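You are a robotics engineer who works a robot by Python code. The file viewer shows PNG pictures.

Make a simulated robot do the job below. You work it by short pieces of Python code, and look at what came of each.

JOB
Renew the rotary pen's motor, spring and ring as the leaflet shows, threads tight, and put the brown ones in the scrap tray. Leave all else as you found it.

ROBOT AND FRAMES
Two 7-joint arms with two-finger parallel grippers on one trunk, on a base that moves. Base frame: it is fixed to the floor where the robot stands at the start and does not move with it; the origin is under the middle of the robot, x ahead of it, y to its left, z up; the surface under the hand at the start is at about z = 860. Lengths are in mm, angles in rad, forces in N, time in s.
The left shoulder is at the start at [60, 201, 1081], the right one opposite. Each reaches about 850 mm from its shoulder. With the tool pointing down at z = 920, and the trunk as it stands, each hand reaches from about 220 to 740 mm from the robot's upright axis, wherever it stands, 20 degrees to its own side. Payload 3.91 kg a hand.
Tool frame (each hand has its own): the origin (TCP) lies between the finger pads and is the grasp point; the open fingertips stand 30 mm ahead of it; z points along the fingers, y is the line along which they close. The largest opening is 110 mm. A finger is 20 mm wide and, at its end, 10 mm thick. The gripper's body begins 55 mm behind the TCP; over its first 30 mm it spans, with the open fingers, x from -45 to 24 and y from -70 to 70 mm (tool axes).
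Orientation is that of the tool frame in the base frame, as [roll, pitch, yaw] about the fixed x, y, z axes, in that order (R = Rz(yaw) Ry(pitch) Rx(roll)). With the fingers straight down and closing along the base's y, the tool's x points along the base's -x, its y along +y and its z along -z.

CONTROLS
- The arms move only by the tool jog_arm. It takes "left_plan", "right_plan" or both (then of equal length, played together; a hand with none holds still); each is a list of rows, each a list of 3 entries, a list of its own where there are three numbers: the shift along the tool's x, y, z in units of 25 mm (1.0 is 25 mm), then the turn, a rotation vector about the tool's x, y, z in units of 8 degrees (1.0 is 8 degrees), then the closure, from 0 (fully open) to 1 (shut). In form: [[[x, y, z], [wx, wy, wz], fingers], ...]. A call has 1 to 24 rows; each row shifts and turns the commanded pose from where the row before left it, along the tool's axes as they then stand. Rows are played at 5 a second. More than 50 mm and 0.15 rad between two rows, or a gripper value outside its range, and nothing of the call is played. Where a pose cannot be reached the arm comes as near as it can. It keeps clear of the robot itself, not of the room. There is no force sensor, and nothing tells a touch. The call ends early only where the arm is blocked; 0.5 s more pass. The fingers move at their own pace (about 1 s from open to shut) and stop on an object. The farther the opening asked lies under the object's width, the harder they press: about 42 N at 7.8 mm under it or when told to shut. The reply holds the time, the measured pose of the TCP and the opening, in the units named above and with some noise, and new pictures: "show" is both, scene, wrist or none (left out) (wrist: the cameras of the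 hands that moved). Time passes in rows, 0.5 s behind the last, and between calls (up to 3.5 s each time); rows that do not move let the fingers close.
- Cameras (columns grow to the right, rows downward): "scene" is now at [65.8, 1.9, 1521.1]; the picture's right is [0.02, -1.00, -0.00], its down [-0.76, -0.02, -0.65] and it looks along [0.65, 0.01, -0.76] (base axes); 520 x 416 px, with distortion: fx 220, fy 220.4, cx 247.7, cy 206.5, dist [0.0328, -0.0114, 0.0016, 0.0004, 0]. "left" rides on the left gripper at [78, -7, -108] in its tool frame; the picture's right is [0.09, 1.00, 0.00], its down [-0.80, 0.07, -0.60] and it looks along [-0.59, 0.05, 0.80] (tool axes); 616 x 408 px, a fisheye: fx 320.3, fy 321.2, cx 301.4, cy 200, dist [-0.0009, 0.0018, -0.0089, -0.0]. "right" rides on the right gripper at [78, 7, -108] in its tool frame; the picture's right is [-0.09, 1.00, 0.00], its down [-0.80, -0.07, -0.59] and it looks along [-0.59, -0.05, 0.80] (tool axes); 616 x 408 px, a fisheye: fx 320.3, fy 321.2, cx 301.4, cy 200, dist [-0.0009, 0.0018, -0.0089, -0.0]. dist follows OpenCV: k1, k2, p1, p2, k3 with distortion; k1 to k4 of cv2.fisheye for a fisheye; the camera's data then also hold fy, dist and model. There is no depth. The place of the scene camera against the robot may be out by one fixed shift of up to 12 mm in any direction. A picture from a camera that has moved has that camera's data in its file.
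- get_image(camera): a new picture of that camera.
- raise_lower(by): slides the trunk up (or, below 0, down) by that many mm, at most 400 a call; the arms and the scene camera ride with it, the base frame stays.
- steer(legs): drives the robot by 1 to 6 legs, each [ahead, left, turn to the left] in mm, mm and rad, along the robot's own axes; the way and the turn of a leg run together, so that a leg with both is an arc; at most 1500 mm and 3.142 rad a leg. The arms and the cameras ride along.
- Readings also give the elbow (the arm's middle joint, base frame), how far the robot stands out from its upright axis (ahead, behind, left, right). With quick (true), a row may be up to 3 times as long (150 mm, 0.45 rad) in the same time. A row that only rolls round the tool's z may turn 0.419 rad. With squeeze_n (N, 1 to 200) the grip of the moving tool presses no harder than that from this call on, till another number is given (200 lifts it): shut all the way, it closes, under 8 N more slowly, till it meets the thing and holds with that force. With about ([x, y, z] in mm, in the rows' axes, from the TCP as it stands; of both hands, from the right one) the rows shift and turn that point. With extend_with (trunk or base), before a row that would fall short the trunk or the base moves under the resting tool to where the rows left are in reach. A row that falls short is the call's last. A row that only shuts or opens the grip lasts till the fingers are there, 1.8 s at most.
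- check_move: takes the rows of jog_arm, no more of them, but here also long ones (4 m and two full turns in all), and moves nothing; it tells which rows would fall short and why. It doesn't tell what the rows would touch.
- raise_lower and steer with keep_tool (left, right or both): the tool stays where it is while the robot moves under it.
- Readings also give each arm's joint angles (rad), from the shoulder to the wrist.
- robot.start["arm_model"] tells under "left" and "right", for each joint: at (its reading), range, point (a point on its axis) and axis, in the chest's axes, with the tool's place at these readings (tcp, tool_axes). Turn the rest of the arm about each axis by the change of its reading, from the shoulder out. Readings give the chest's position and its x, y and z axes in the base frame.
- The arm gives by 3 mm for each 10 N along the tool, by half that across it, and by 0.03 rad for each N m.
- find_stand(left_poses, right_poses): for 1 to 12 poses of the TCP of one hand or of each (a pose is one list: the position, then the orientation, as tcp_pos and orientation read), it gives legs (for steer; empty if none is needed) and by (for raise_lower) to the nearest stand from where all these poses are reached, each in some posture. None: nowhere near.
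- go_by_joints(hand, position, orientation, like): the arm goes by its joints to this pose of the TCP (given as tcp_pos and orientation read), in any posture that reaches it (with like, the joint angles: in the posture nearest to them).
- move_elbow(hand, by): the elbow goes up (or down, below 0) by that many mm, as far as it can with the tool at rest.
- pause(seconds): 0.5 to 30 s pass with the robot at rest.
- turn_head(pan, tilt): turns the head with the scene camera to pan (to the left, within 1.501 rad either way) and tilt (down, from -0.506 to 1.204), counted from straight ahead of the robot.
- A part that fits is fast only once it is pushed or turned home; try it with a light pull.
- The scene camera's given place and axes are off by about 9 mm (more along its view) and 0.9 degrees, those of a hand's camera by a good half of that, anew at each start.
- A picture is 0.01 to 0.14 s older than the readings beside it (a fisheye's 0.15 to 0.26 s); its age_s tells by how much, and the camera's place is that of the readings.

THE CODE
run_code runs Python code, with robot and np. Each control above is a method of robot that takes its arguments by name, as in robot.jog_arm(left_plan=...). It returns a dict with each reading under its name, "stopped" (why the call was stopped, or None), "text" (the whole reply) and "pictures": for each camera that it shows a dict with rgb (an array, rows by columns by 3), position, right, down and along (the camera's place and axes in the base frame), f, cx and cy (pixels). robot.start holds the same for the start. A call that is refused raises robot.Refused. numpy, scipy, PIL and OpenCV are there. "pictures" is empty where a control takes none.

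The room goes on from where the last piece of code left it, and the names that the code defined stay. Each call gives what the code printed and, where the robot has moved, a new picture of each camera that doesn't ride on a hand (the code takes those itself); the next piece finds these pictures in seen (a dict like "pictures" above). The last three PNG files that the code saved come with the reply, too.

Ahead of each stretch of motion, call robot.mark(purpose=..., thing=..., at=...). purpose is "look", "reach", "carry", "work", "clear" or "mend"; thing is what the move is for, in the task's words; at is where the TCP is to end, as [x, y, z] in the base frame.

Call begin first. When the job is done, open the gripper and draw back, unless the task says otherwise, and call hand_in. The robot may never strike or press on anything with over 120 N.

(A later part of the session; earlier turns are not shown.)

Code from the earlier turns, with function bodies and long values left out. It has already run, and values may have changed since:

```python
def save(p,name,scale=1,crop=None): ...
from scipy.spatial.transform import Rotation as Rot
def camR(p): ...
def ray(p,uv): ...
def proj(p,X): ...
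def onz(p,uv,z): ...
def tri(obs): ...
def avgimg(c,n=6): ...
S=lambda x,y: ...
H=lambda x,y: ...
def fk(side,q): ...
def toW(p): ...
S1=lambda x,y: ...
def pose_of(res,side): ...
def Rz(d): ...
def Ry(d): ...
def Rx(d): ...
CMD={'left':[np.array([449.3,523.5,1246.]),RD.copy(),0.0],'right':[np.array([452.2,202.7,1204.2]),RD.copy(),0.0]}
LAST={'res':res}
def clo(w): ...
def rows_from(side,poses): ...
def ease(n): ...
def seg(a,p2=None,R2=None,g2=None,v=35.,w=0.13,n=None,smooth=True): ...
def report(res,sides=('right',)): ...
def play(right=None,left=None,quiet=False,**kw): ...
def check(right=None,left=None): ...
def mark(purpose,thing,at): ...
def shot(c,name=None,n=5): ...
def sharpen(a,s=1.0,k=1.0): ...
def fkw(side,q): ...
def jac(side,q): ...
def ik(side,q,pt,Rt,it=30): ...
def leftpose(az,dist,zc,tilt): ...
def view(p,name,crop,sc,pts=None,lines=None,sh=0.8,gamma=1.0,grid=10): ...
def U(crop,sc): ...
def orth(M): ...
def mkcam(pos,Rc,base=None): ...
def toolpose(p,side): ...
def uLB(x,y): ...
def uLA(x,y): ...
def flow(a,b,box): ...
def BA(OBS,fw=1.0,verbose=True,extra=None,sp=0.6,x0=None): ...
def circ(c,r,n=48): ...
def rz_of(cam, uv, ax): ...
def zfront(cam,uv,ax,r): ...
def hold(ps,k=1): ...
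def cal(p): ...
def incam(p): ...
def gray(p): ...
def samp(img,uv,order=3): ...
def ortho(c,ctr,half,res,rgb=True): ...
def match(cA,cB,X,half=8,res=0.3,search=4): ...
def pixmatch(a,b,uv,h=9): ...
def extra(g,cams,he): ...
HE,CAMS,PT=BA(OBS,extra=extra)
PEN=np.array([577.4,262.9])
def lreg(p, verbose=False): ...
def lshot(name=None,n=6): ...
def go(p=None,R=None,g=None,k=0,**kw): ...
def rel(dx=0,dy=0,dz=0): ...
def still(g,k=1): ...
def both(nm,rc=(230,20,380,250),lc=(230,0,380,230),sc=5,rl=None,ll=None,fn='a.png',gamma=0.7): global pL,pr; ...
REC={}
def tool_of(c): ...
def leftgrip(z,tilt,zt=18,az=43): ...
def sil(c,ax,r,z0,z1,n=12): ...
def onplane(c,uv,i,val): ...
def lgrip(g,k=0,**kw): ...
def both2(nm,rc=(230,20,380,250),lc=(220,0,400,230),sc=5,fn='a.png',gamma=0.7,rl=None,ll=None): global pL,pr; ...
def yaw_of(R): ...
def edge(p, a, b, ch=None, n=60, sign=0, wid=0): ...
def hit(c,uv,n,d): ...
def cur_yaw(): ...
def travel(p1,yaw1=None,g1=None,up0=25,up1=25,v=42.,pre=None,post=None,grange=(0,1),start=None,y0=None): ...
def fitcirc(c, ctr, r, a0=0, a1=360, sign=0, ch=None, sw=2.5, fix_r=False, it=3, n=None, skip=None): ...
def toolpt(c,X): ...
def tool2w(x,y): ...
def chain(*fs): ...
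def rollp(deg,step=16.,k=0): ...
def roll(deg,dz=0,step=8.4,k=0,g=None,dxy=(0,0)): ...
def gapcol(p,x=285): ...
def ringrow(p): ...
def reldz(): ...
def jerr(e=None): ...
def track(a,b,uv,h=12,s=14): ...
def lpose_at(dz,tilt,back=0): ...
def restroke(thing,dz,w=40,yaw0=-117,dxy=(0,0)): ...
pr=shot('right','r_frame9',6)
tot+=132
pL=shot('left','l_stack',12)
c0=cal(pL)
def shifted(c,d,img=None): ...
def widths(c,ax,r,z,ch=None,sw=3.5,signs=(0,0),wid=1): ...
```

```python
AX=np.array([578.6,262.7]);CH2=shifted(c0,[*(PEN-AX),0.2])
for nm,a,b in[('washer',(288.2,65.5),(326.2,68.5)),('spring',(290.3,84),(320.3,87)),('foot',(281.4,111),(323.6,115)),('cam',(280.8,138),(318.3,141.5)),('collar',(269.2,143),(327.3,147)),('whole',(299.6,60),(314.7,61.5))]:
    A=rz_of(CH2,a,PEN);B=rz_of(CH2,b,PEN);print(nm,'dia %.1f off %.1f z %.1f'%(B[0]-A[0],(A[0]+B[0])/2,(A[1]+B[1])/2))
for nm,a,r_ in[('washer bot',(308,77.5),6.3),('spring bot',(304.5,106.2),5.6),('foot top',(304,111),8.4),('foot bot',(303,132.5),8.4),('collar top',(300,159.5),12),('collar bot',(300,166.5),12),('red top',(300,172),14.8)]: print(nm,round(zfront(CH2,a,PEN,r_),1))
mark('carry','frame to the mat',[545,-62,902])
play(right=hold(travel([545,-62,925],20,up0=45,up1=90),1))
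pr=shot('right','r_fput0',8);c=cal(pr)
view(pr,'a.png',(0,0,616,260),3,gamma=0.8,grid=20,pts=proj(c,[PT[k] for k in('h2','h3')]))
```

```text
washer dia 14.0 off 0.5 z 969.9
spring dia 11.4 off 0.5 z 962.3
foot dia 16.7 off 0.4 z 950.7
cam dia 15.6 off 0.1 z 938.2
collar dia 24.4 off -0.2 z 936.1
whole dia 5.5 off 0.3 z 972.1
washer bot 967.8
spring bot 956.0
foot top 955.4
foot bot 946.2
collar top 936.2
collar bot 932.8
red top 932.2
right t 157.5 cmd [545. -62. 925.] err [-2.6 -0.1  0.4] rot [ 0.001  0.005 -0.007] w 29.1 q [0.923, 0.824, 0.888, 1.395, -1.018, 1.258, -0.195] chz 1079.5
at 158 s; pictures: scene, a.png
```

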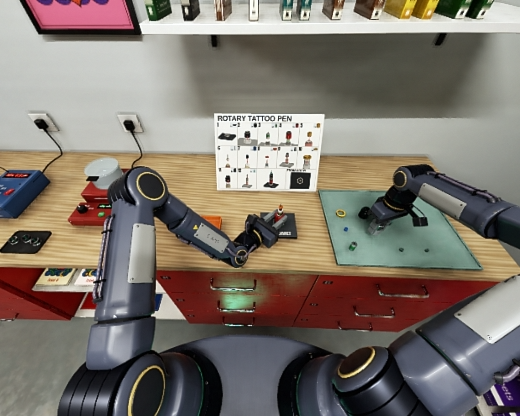

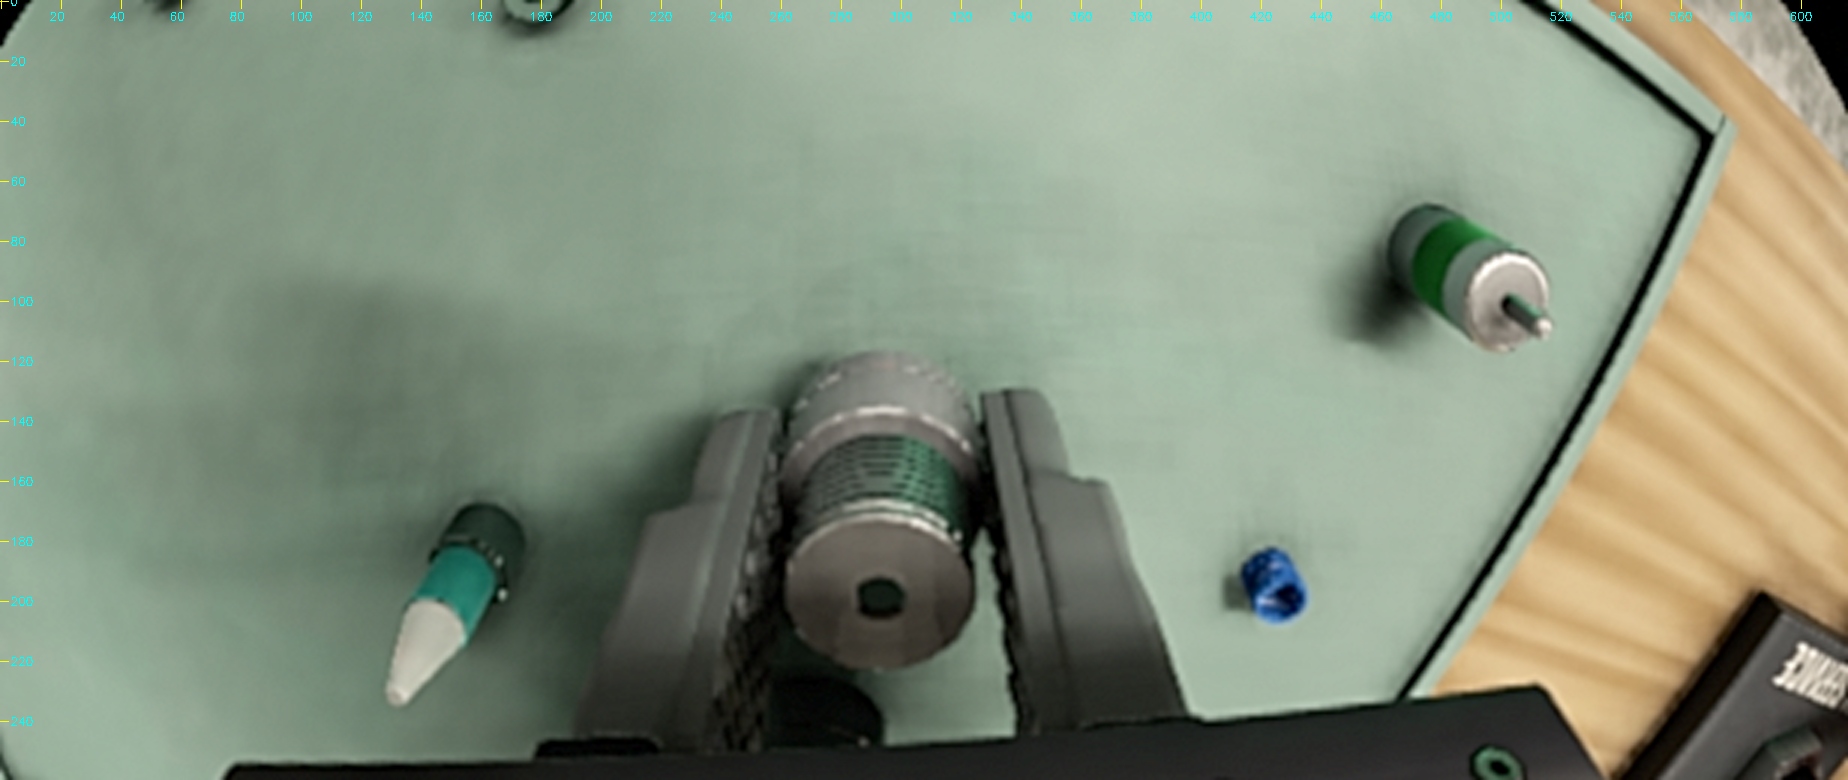

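```python
go([545,-62,900.8],n=4,k=1)
pr=shot('right','r_fput1',6);REC['frame']['put']=[CMD['right'][0].copy(),cur_yaw()]
mark('clear','frame of the pen',rel(dz=45))
play(right=chain(lambda:still(clo(44)),lambda:seg(CMD['right'],rel(dz=45),n=2,smooth=False)),quiet=True)
pr=shot('right','r_fput2',4);view(pr,'b.png',(0,0,616,260),3,gamma=0.8,grid=20)
mark('reach','orange washer',[578.3,263.6,999.3])
play(right=hold(chain(lambda:travel([578.3,263.6,1030],-10,clo(26),up0=70,up1=50),lambda:seg(CMD['right'],[578.3,263.6,1000],n=3)),1))
both2('wash0',rc=(240,80,350,200),lc=(230,0,380,130),sc=7)
```

```text
right t 158.6 cmd [545.  -62.  900.8] err [-3.8  1.1  2.6] rot [ 0.     0.004 -0.007] w 29.1 q [0.918, 0.855, 0.859, 1.405, -1.042, 1.215, -0.18] chz 1079.6
right t 163.5 cmd [ 578.3  263.6 1000. ] err [-0.4  0.3  2.2] rot [ 0.001 -0.    -0.012] w 25.7 q [0.166, 0.902, 0.801, 1.356, -0.932, 1.395, 0.974] chz 1079.2
at 164 s; pictures: scene, b.png, a.png
```

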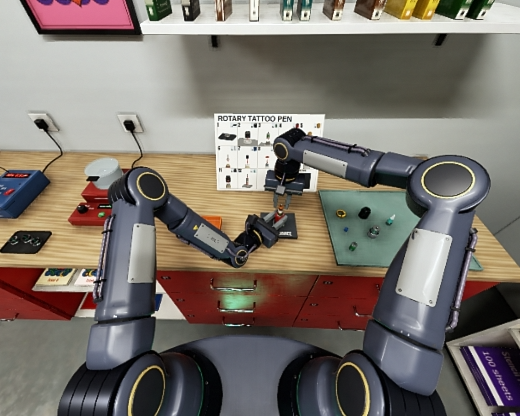

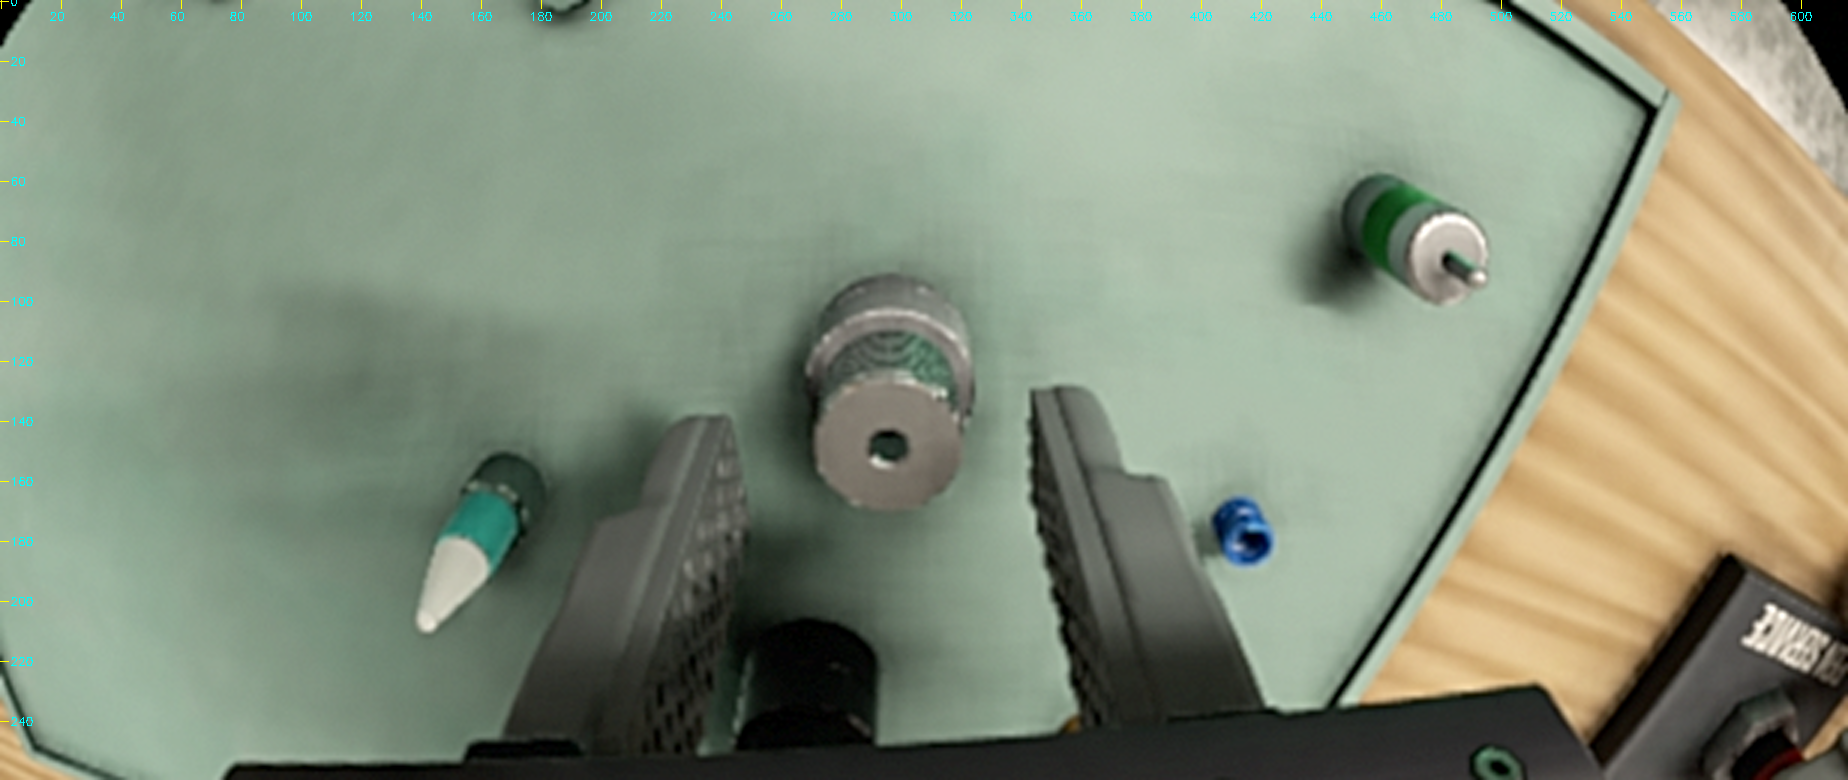

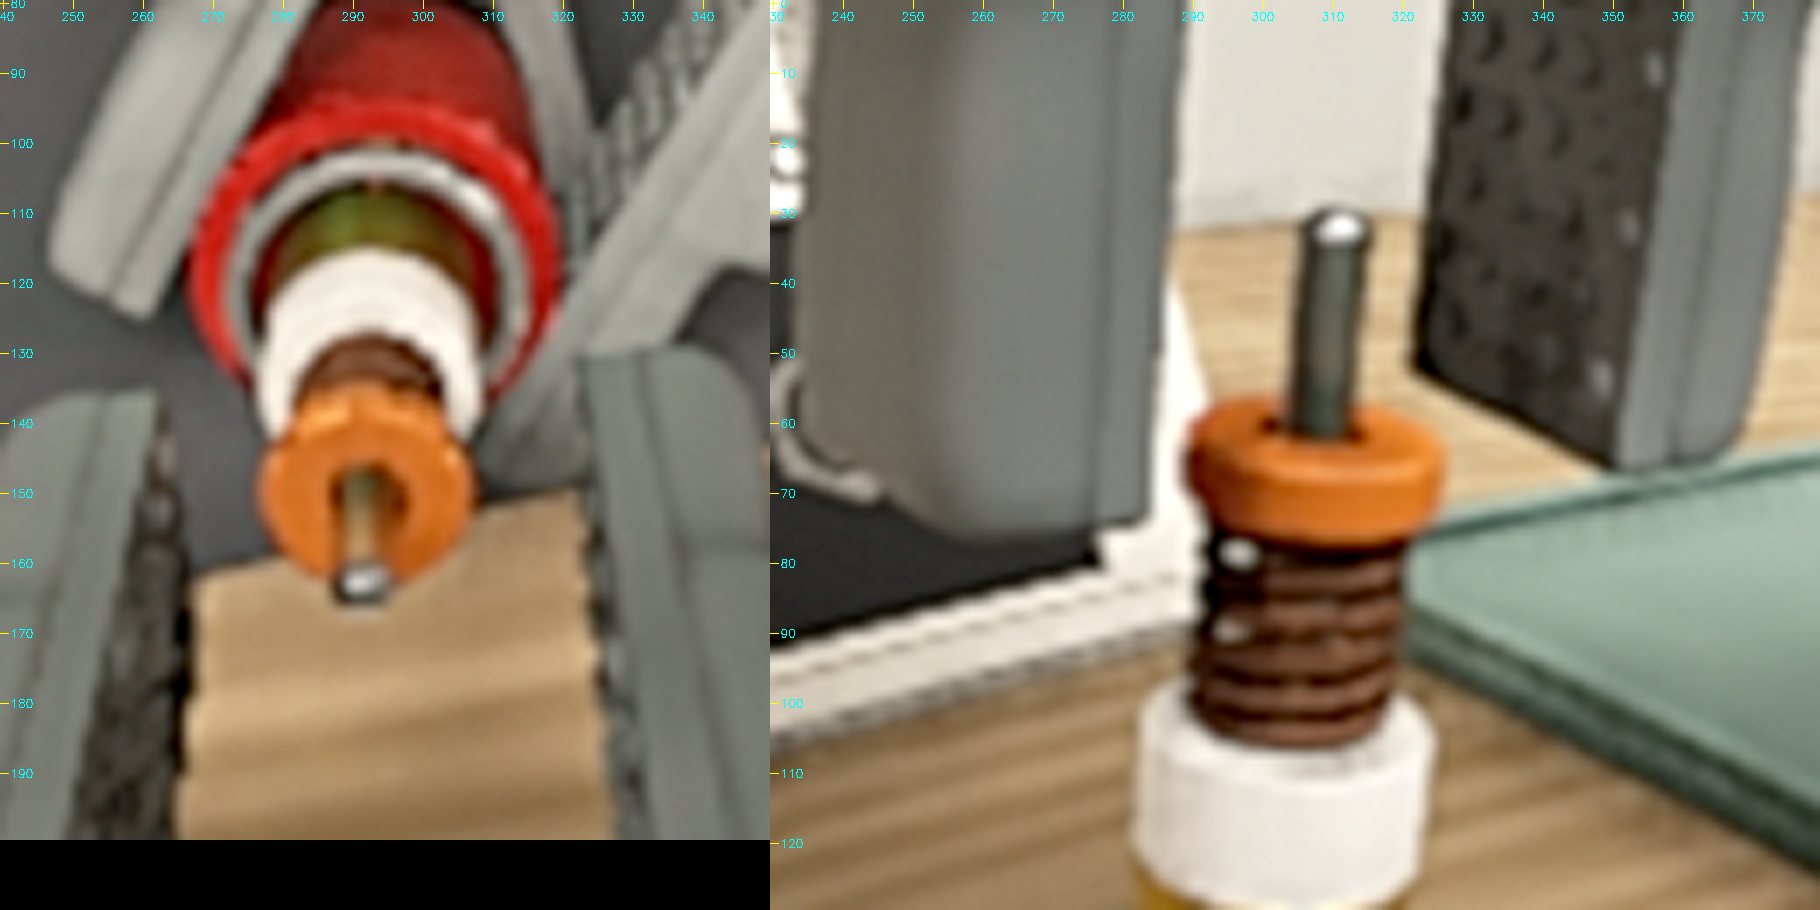

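```python
def lcam(p): return shifted(CH2,[0,0,0],p)
def finger_fit(cl,p0,R,w,zr=(14,27),verbose=False):
    # fingertip height and sideways place of the right hand, seen from the left camera
    p=np.array(p0,float);v=cl['position'][:2]-p[:2];v/=np.linalg.norm(v);lat=np.array([-v[1],v[0],0]);y=w/2+0.95
    sn=np.sign(R[:2,1]@v);sx=np.sign(R[:2,0]@v)
    zs=np.linspace(*zr,6);xs=np.linspace(-6,6,6)
    E=[np.array([[-sx*9.3,-sn*y,z] for z in zs]),np.array([[sx*9.3,sn*y,z] for z in zs]),np.array([[x,-sn*y,30.2] for x in xs])]
    out=[]
    for k,X in enumerate(E):
        Q=proj(cl,p+X@R.T);t=Q[-1]-Q[0];t/=np.linalg.norm(t);nn=np.array([-t[1],t[0]]);dv=lat if k<2 else np.array([0,0,1.])
        g=(proj(cl,p+dv+X@R.T)-Q)@nn;d=[]
        for q,gg in zip(Q,g):
            if q[1]<2: continue
            e=edge(cl,q-5*nn,q+5*nn,n=41);d.append((e-q)@nn/gg)
        out.append((np.median(d),np.std(d)) if d else (np.nan,0))
    if verbose: print('finger edges',np.round(out,2).tolist(),'lat',lat)
    return np.array(out)[:,0],lat,[proj(cl,p+X@R.T) for X in E]
def axis_in_tool(p,feats,ztcp):
    ci=incam(p);o=[]
    for z,r_,a0,a1,kw in feats:
        f_=fitcirc(ci,[*kw.pop('c0',(0,0)),ztcp-z],r_,a0,a1,**kw);o.append([*f_[0][:2],f_[1],f_[2]])
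    return np.array(o)
Rm=pose_of(LAST['res'],'right')[1];cl=lcam(pL);p=np.array([*PEN,1001.])
for it in range(2):
    o=axis_in_tool(pr,[(970,7.0,-125,125,dict(ch=(1,0,-1),sign=-1,sw=3,skip=[(-60,60)],c0=(0,-0.8))),(946.2,8.35,-60,60,dict(ch=(0,0,1),sign=-1,sw=3,fix_r=True,c0=(0,-0.8))),(932,14.7,-70,70,dict(sw=2.5,fix_r=True,c0=(0,-0.8)))],p[2]);print(o)
    p[:2]=PEN-(Rm@np.r_[o[1,:2],0])[:2]
    d,lat,Ls=finger_fit(cl,p,Rm,25.7,verbose=True);p[2]+=d[2];print(p)
view(cl,'a.png',(250,0,380,100),8,lines=Ls)
```

```text
[[ 0.43  -1.194  7.032  0.06 ]
 [-0.054 -1.328  8.35   0.12 ]
 [ 1.379 -0.851 14.7    0.3  ]]
finger edges [[0.1, 0.03], [0.66, 0.07], [0.84, 0.06]] lat [-0.695 -0.719  0.   ]
[ 577.593  264.215 1001.839]
[[-0.004 -1.252  7.076  0.06 ]
 [-0.371 -1.373  8.35   0.1  ]
 [ 1.083 -0.822 14.7    0.25 ]]
finger edges [[-0.05, 0.07], [0.64, 0.33], [0.02, 0.06]] lat [-0.696 -0.718  0.   ]
[ 577.29   264.318 1001.861]
at 164 s; pictures: a.png
```

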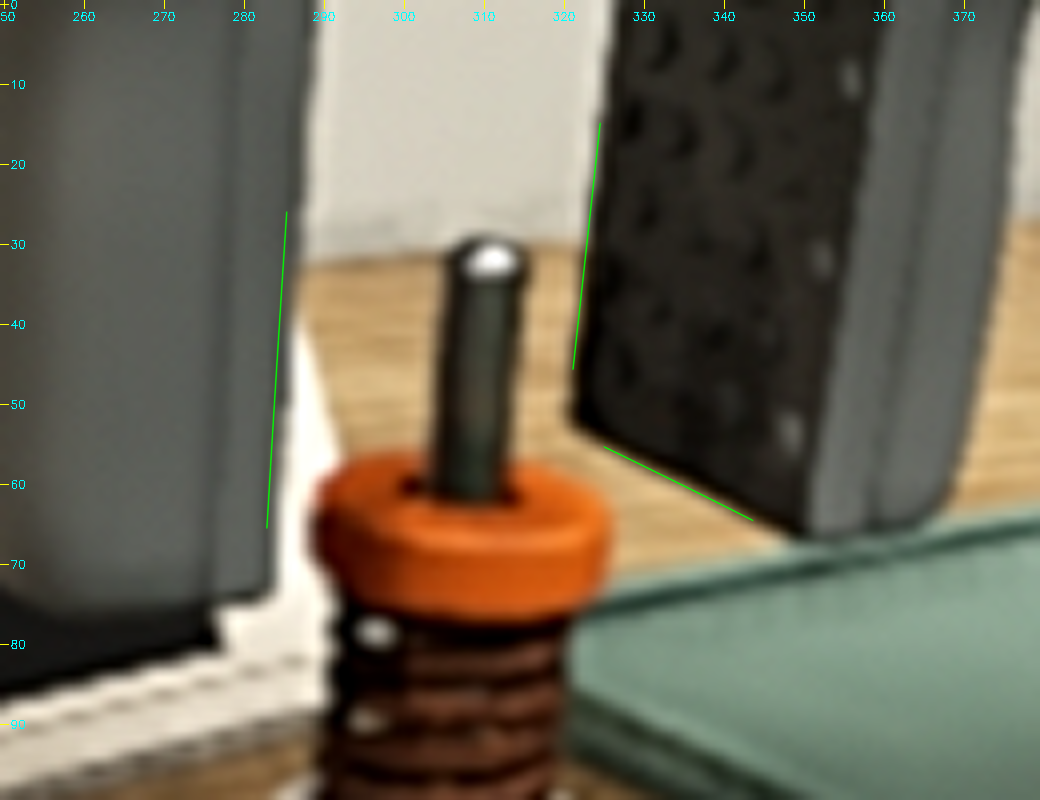

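```python
t_=CMD['right'][0]+tool2w(0,-1.15)+[0,0,-3.5]
mark('reach','orange washer',t_)
play(right=chain(lambda:seg(CMD['right'],t_,n=2),lambda:still(clo(26)),lambda:still(1.0)),squeeze_n=10)
both2('wash1',rc=(240,80,350,200),lc=(230,0,380,130),sc=7,fn='b.png')
REC['wash']={'cmd':CMD['right'][0].copy(),'yaw':cur_yaw()}
mark('carry','orange washer',rel(dz=22))
go(rel(dz=22),n=5,k=1)
both2('wash2',rc=(240,80,350,200),lc=(230,0,380,130),sc=7)
```

```text
right t 165.7 cmd [578.1 262.5 996.5] err [-0.3 -0.2  3.2] rot [ 0.002  0.003 -0.009] w 13.2 q [0.169, 0.904, 0.798, 1.36, -0.93, 1.388, 0.969] chz 1079.2
right t 167.3 cmd [ 578.1  262.5 1018.5] err [ 0.3 -0.3 -0.1] rot [ 0.002  0.003 -0.009] w 13.2 q [0.155, 0.878, 0.805, 1.332, -0.906, 1.429, 0.953] chz 1079.2
at 167 s; pictures: scene, b.png, a.png
```

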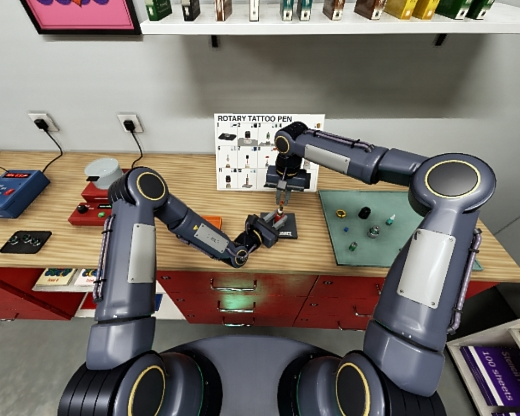

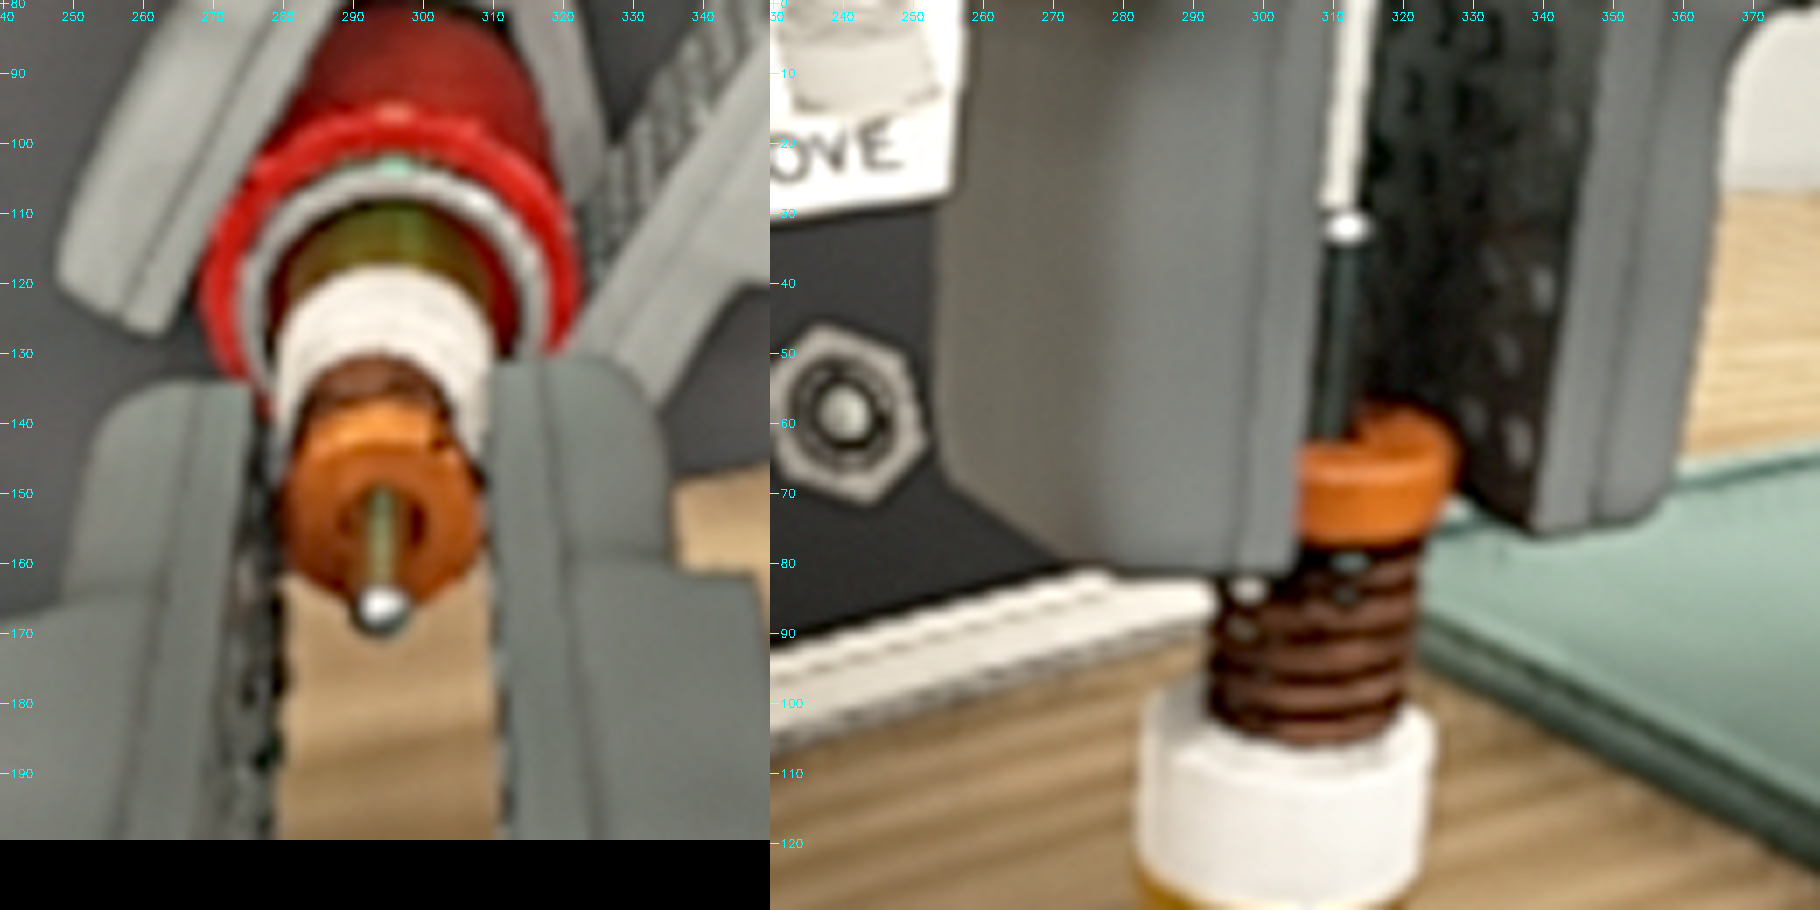

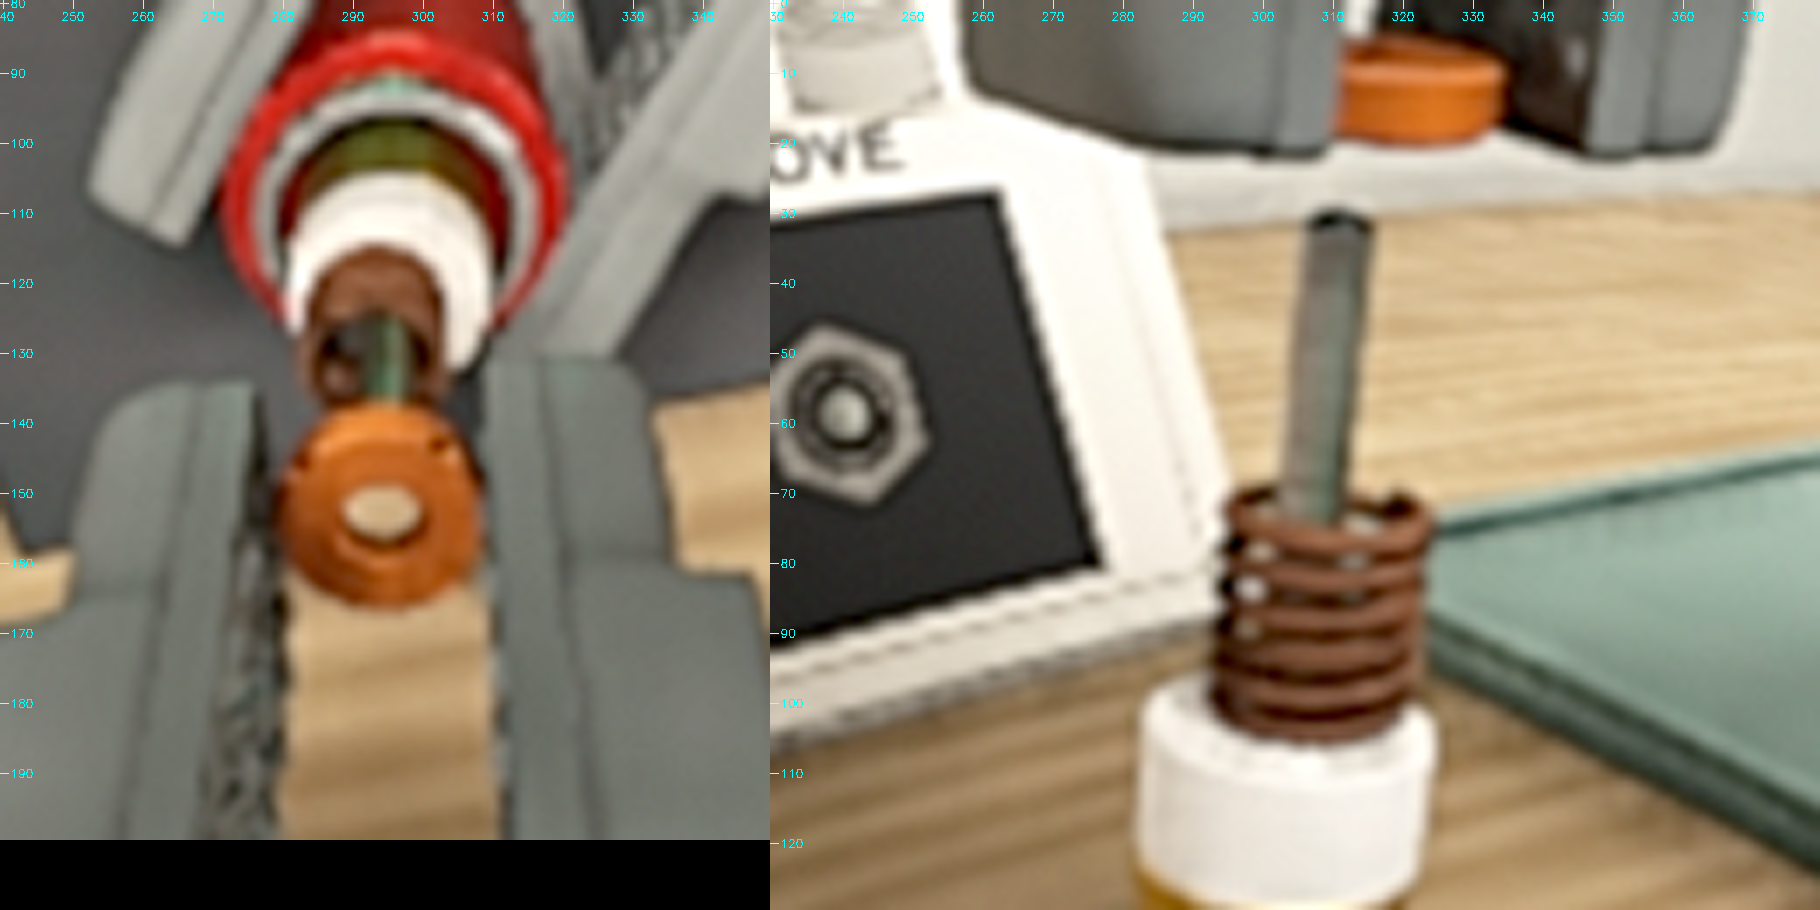

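```python
mark('carry','orange washer to the mat',[475,-170,925])
play(right=hold(travel([475,-170,925],0,up0=60,up1=170),1))
pr=shot('right','r_wput0',12);c=cal(pr)
view(pr,'a.png',(170,60,420,200),7,gamma=0.8,grid=10,pts=proj(c,[PT[k] for k in('h2','h3')]))
```

```text
right t 170.8 cmd [ 475. -170.  925.] err [-4.4  1.5  0.1] rot [ 0.001  0.005 -0.012] w 13.2 q [1.161, 0.719, 0.833, 1.391, -0.901, 1.187, -0.154] chz 1080.1
at 171 s; pictures: scene, a.png
```

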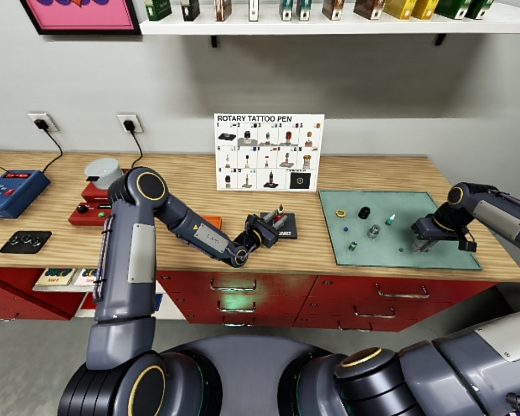

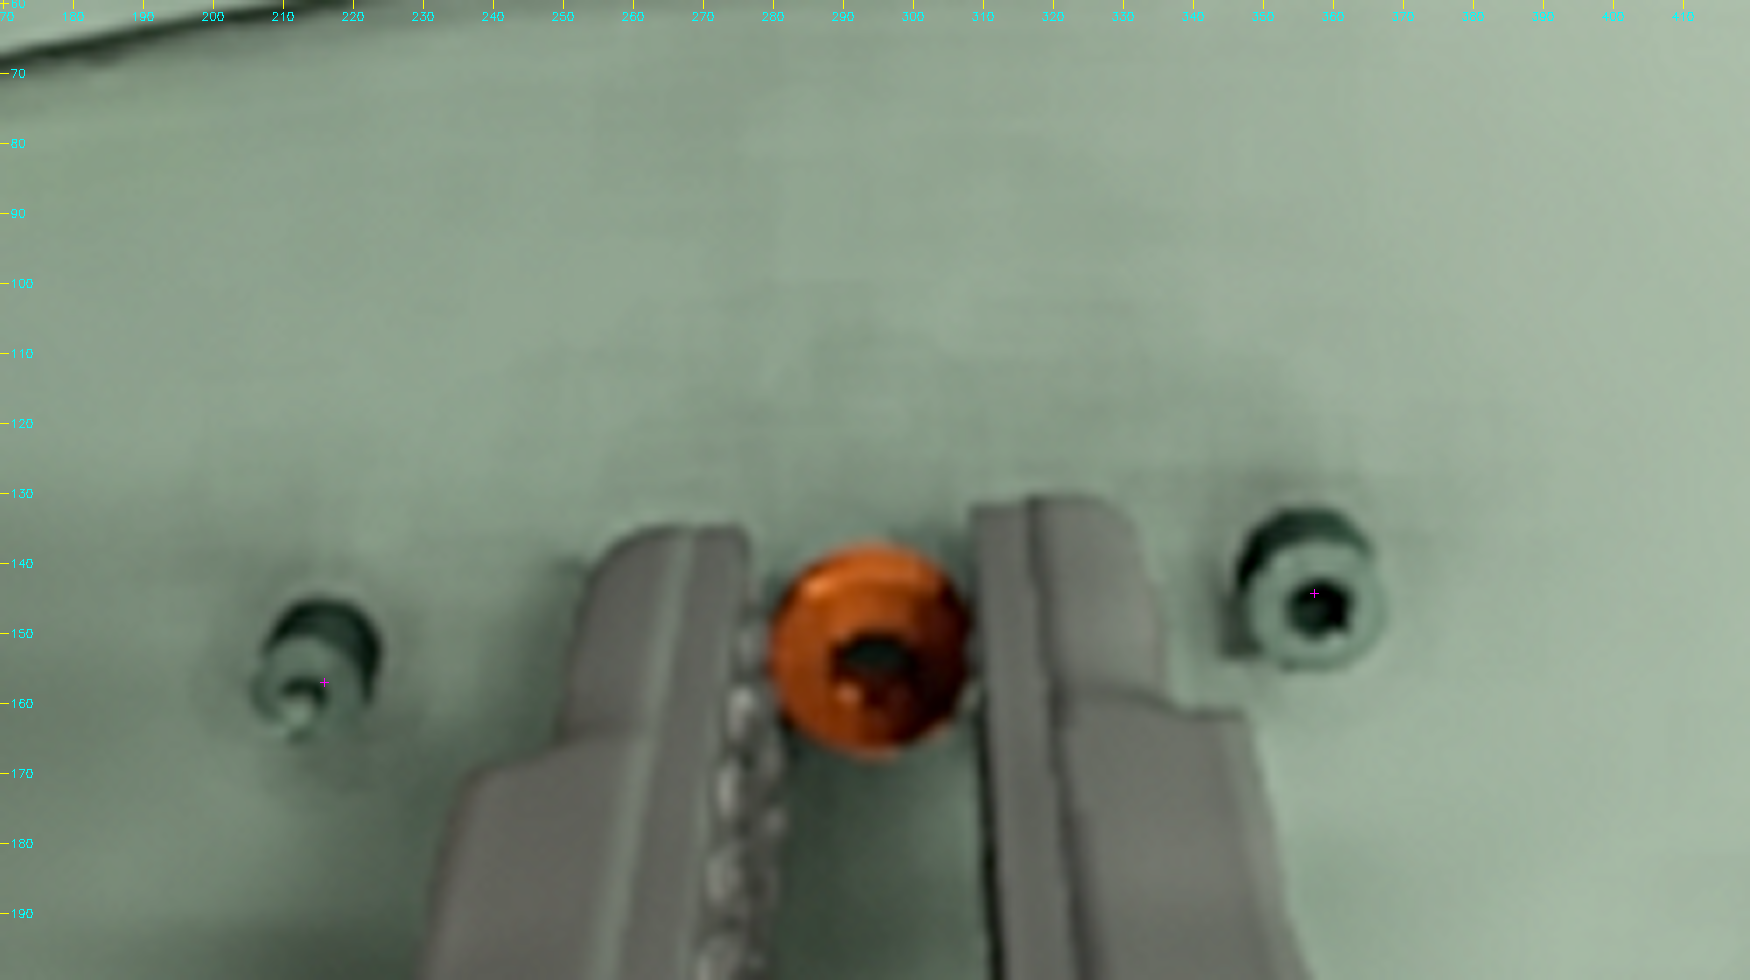

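```python
print(c['tool'][0]);ZM=867.3
b3=fitcirc(c,onz(c,(215.5,153),ZM),4.7,-80,80,sign=1,sw=3);print('h3 base',b3)
for z in(873,874,875,876): print(z,fitcirc(c,[*b3[0][:2],z],b3[1],-70,70,sign=-1,sw=2.5,fix_r=True))
print('pin top',rz_of(c,(212.3,162.3),b3[0]),'pin base front',zfront(c,(213.2,156.5),b3[0],1.7))
b2=fitcirc(c,onz(c,(356,141.5),ZM),5.5,-80,80,sign=1,sw=3);print('h2 base',b2)
for z in(872,873,874,875): print(z,fitcirc(c,[*b2[0][:2],z],b2[1],-70,70,sign=-1,sw=2.5,fix_r=True),fitcirc(c,[*b2[0][:2],z],2.5,sign=1,sw=3))
ci=incam(pr);print('washer',fitcirc(ci,[0,0,28.5],7.1,0,360,ch=(1,-1,0),sign=-1,skip=[(70,110),(250,290)]))
```

```text
[ 471.543 -167.86   925.303]
h3 base (array([ 481.181, -214.411,  867.3  ]), 4.640854044459865, 0.06)
873 (array([ 481.852, -215.034,  873.   ]), 4.640854044459865, 0.2)
874 (array([ 481.368, -214.7  ,  874.   ]), 4.640854044459865, 0.19)
875 (array([ 480.885, -214.364,  875.   ]), 4.640854044459865, 0.19)
876 (array([ 480.402, -214.027,  876.   ]), 4.640854044459865, 0.19)
pin top (-0.36596533587731983, 878.8978384954745) pin base front 875.8094153212791
h2 base (array([ 482.35 , -134.711,  867.3  ]), 5.59165514663956, 0.09)
872 (array([ 483.189, -134.48 ,  872.   ]), 5.59165514663956, 0.16) (array([ 483.409, -134.325,  872.   ]), 2.583580502053306, 0.09)
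873 (array([ 482.71 , -134.618,  873.   ]), 5.59165514663956, 0.17) (array([ 482.893, -134.485,  873.   ]), 2.5670535181589607, 0.09)
874 (array([ 482.236, -134.77 ,  874.   ]), 5.59165514663956, 0.17) (array([ 482.377, -134.646,  874.   ]), 2.550506547624788, 0.09)
875 (array([ 481.761, -134.922,  875.   ]), 5.59165514663956, 0.17) (array([ 481.861, -134.806,  875.   ]), 2.5339446716485248, 0.09)
washer (array([-0.022,  0.197, 28.5  ]), 7.591968226270905, 0.44)
at 171 s; pictures: none, as the robot has not moved
```

```python
CMD['right'][1]=Rz(np.degrees(-0.009))@CMD['right'][1];CMD['right'][0]=CMD['right'][0]+[-3.9,0.9,0]
REC['grip']['put'][0]+=[-1.9,-0.3,0];REC['frame']['put'][0]+=[-2.3,0.2,0]
H3=np.array([481.1,-214.5]);H2=np.array([482.3,-134.7])
off=c['tool'][0]-CMD['right'][0];print(off)
t_=np.r_[H3-off[:2],912.5]
mark('carry','orange washer to its pin',t_)
play(right=hold(travel(t_,0,up0=3,up1=12,v=20),1))
pr=shot('right','r_wput1',12);c=cal(pr);print(c['tool'][0])
b=fitcirc(c,onz(c,(294,141),ZM),4.64,-60,60,sign=1,sw=4,fix_r=True);print(b,toolpt(c,b[0]))
view(pr,'a.png',(260,110,330,180),12,gamma=0.7,grid=5,lines=[proj(c,circ(b[0],4.64))])
```

```text
[0.443 1.24  0.303]
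right t 172.7 cmd [ 480.7 -215.7  912.5] err [ 0.3  0.3 -0.6] rot [ 0.002 -0.001 -0.001] w 13.2 q [1.161, 0.815, 0.829, 1.208, -0.925, 1.236, -0.279] chz 1079.9
[ 480.548 -215.487  912.95 ]
(array([ 482.735, -215.912,  867.3  ]), 4.64, 0.06) [-2.124 -0.488 45.652]
at 173 s; pictures: scene, a.png
```

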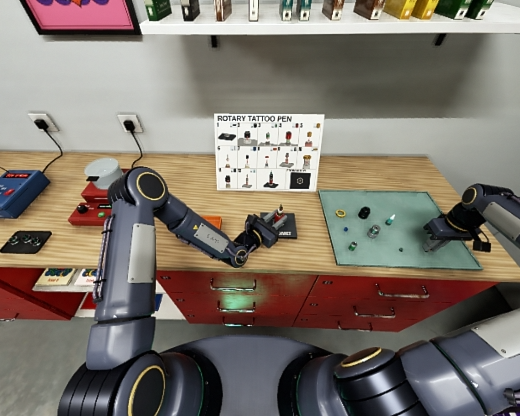

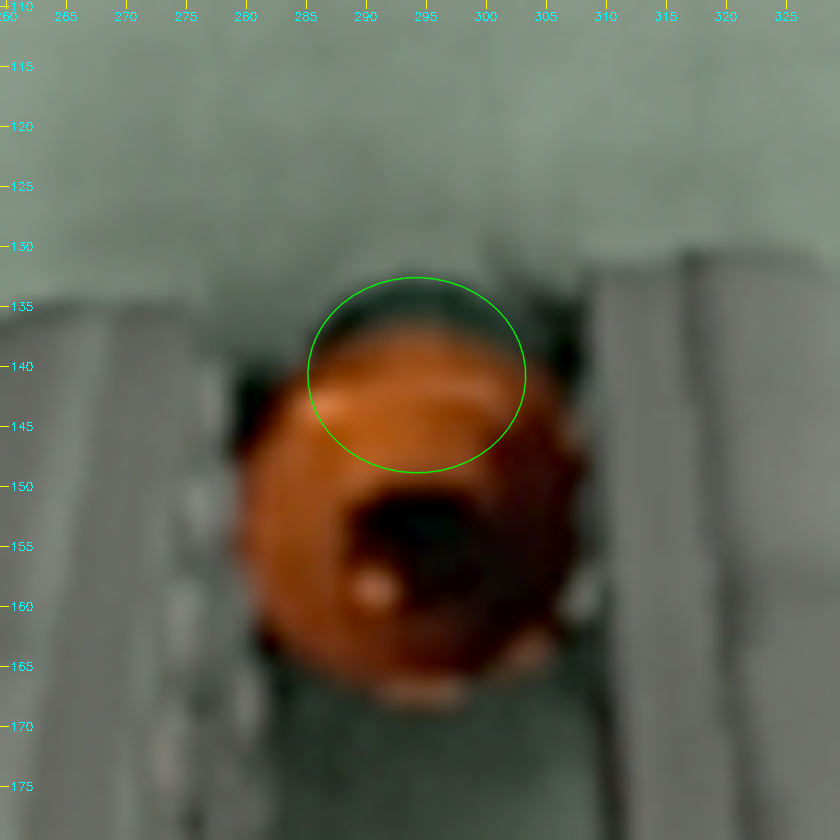

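```python
go(rel(2.0,-0.4,-1.8),n=1,k=2)
pr=shot('right','r_wput2',12);c=cal(pr);print(c['tool'][0])
b=fitcirc(c,onz(c,(294,139),ZM),4.64,-60,60,sign=1,sw=4,fix_r=True);print(b,toolpt(c,b[0]))
view(pr,'a.png',(260,110,330,180),12,gamma=0.7,grid=5,lines=[proj(c,circ(b[0],4.64))])
```

```text
right t 173.4 cmd [ 482.7 -216.1  910.7] err [ 0.4 -0.5  0.7] rot [ 0.002 -0.001 -0.001] w 13.2 q [1.157, 0.82, 0.827, 1.197, -0.925, 1.237, -0.281] chz 1079.9
[ 482.524 -215.818  911.61 ]
(array([ 482.192, -215.139,  867.3  ]), 4.64, 0.05) [ 0.471  0.548 44.311]
at 173 s; pictures: scene, a.png
```

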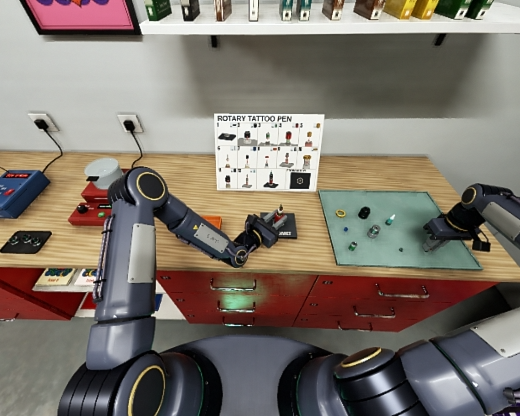

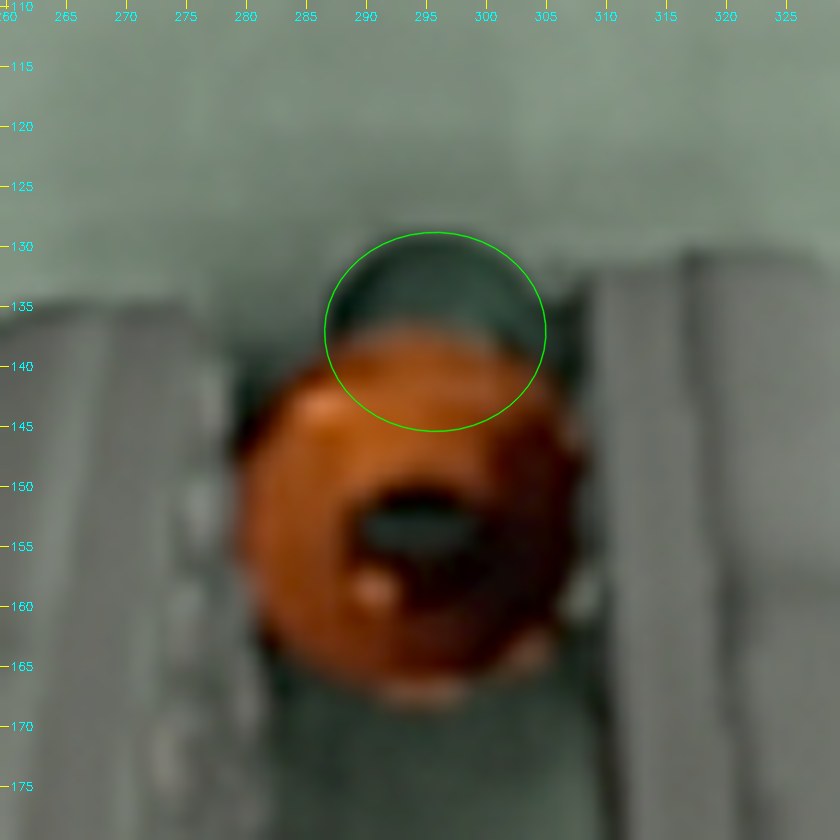

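```python
play(right=hold(chain(lambda:seg(CMD['right'],rel(-0.3,0.35,-0.8),n=1),lambda:seg(CMD['right'],rel(dz=-5.6),n=3)),1))
pr=shot('right','r_wput3',12);c=cal(pr);print(c['tool'][0])
b=fitcirc(c,onz(c,(294,142),ZM),4.64,-50,50,sign=1,sw=3,fix_r=True);print(b,toolpt(c,b[0]))
view(pr,'a.png',(260,110,330,180),12,gamma=0.7,grid=5,lines=[proj(c,circ(b[0],4.64))])
```

```text
right t 174.7 cmd [ 482.4 -215.8  904.3] err [-0.5 -0.5  1.6] rot [ 0.001 -0.002 -0.001] w 13.2 q [1.155, 0.829, 0.82, 1.201, -0.93, 1.225, -0.279] chz 1080.0
[ 482.249 -216.311  905.736]
(array([ 481.416, -215.82 ,  867.3  ]), 4.64, 0.07) [ 0.918  0.499 38.434]
at 175 s; pictures: scene, a.png
```

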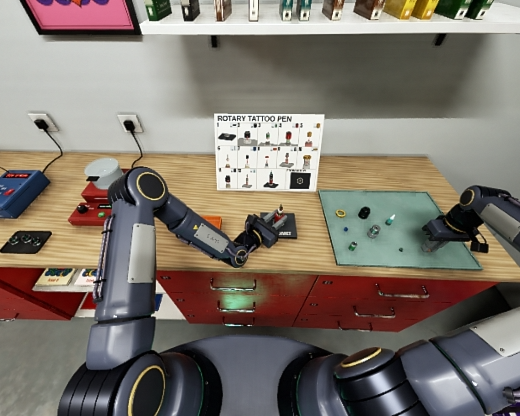

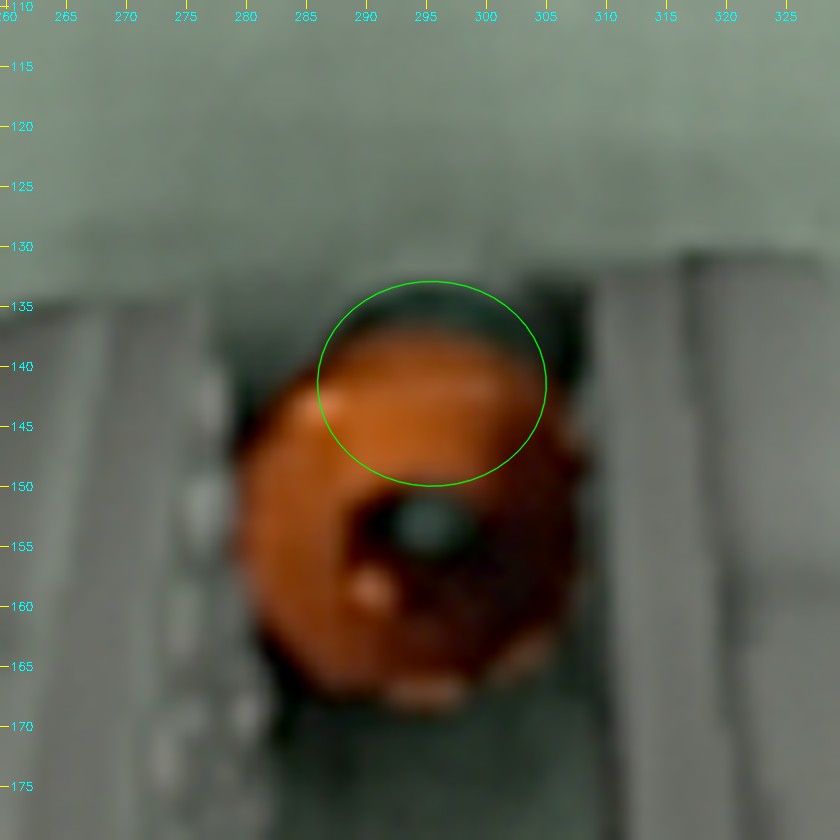

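```python
REC['wash']['put']=[CMD['right'][0].copy(),cur_yaw()]
mark('clear','orange washer',rel(dz=30))
play(right=chain(lambda:still(clo(24)),lambda:seg(CMD['right'],rel(dz=30),n=2,smooth=False)),quiet=True)
pr=shot('right','r_wput4',6);view(pr,'b.png',(240,80,400,190),6,gamma=0.8)
mark('reach','brown spring',[578,263,987.3])
play(right=hold(chain(lambda:travel([578,263,1028],100,clo(24),up0=170,up1=40),lambda:seg(CMD['right'],[578,263,987.3],n=3)),1))
both2('spr0',rc=(240,80,350,200),lc=(230,0,380,130),sc=7)
def locate(feats,w,z0,show=False):
    Rm=pose_of(LAST['res'],'right')[1];Rm=Rot.from_rotvec(Rot.from_matrix(Rm@CMD['right'][1].T).as_rotvec()*[0.5,0.5,1]).as_matrix()@CMD['right'][1]
    cl=lcam(pL);p=np.array([*PEN,z0]);c0=(0,0)
    for it in range(3):
        o=axis_in_tool(pr,[(z,r_,a0,a1,dict(kw,c0=c0)) for z,r_,a0,a1,kw in feats],p[2]);c0=tuple(o[0,:2])
        p[:2]=PEN-(Rm@np.r_[o[0,:2],0])[:2]
        d,lat,Ls=finger_fit(cl,p,Rm,w);p[2]+=d[2]
    print('in tool',o.round(2).tolist(),'tcp',p.round(2),'side check',d[:2].round(2))
    return o,p
FOOT=(946.2,8.35,-60,60,dict(ch=(0,0,1),sign=-1,sw=4,fix_r=True))
o,p=locate([FOOT,(967.3,5.5,110,250,dict(sw=3,fix_r=True))],24,989)
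```

```text
right t 180.6 cmd [578.  263.  987.3] err [-0.8  0.3  0.8] rot [0.005 0.001 0.003] w 24.0 q [0.276, 1.025, 1.023, 1.374, -1.122, 1.489, -0.878] chz 1081.4
in tool [[0.33, -0.22, 8.35, 0.07], [1.72, 0.38, 5.5, 0.12]] tcp [577.12 263.19 988.44] side check [ 0.22 -0.36]
at 181 s; pictures: scene, b.png, a.png
```

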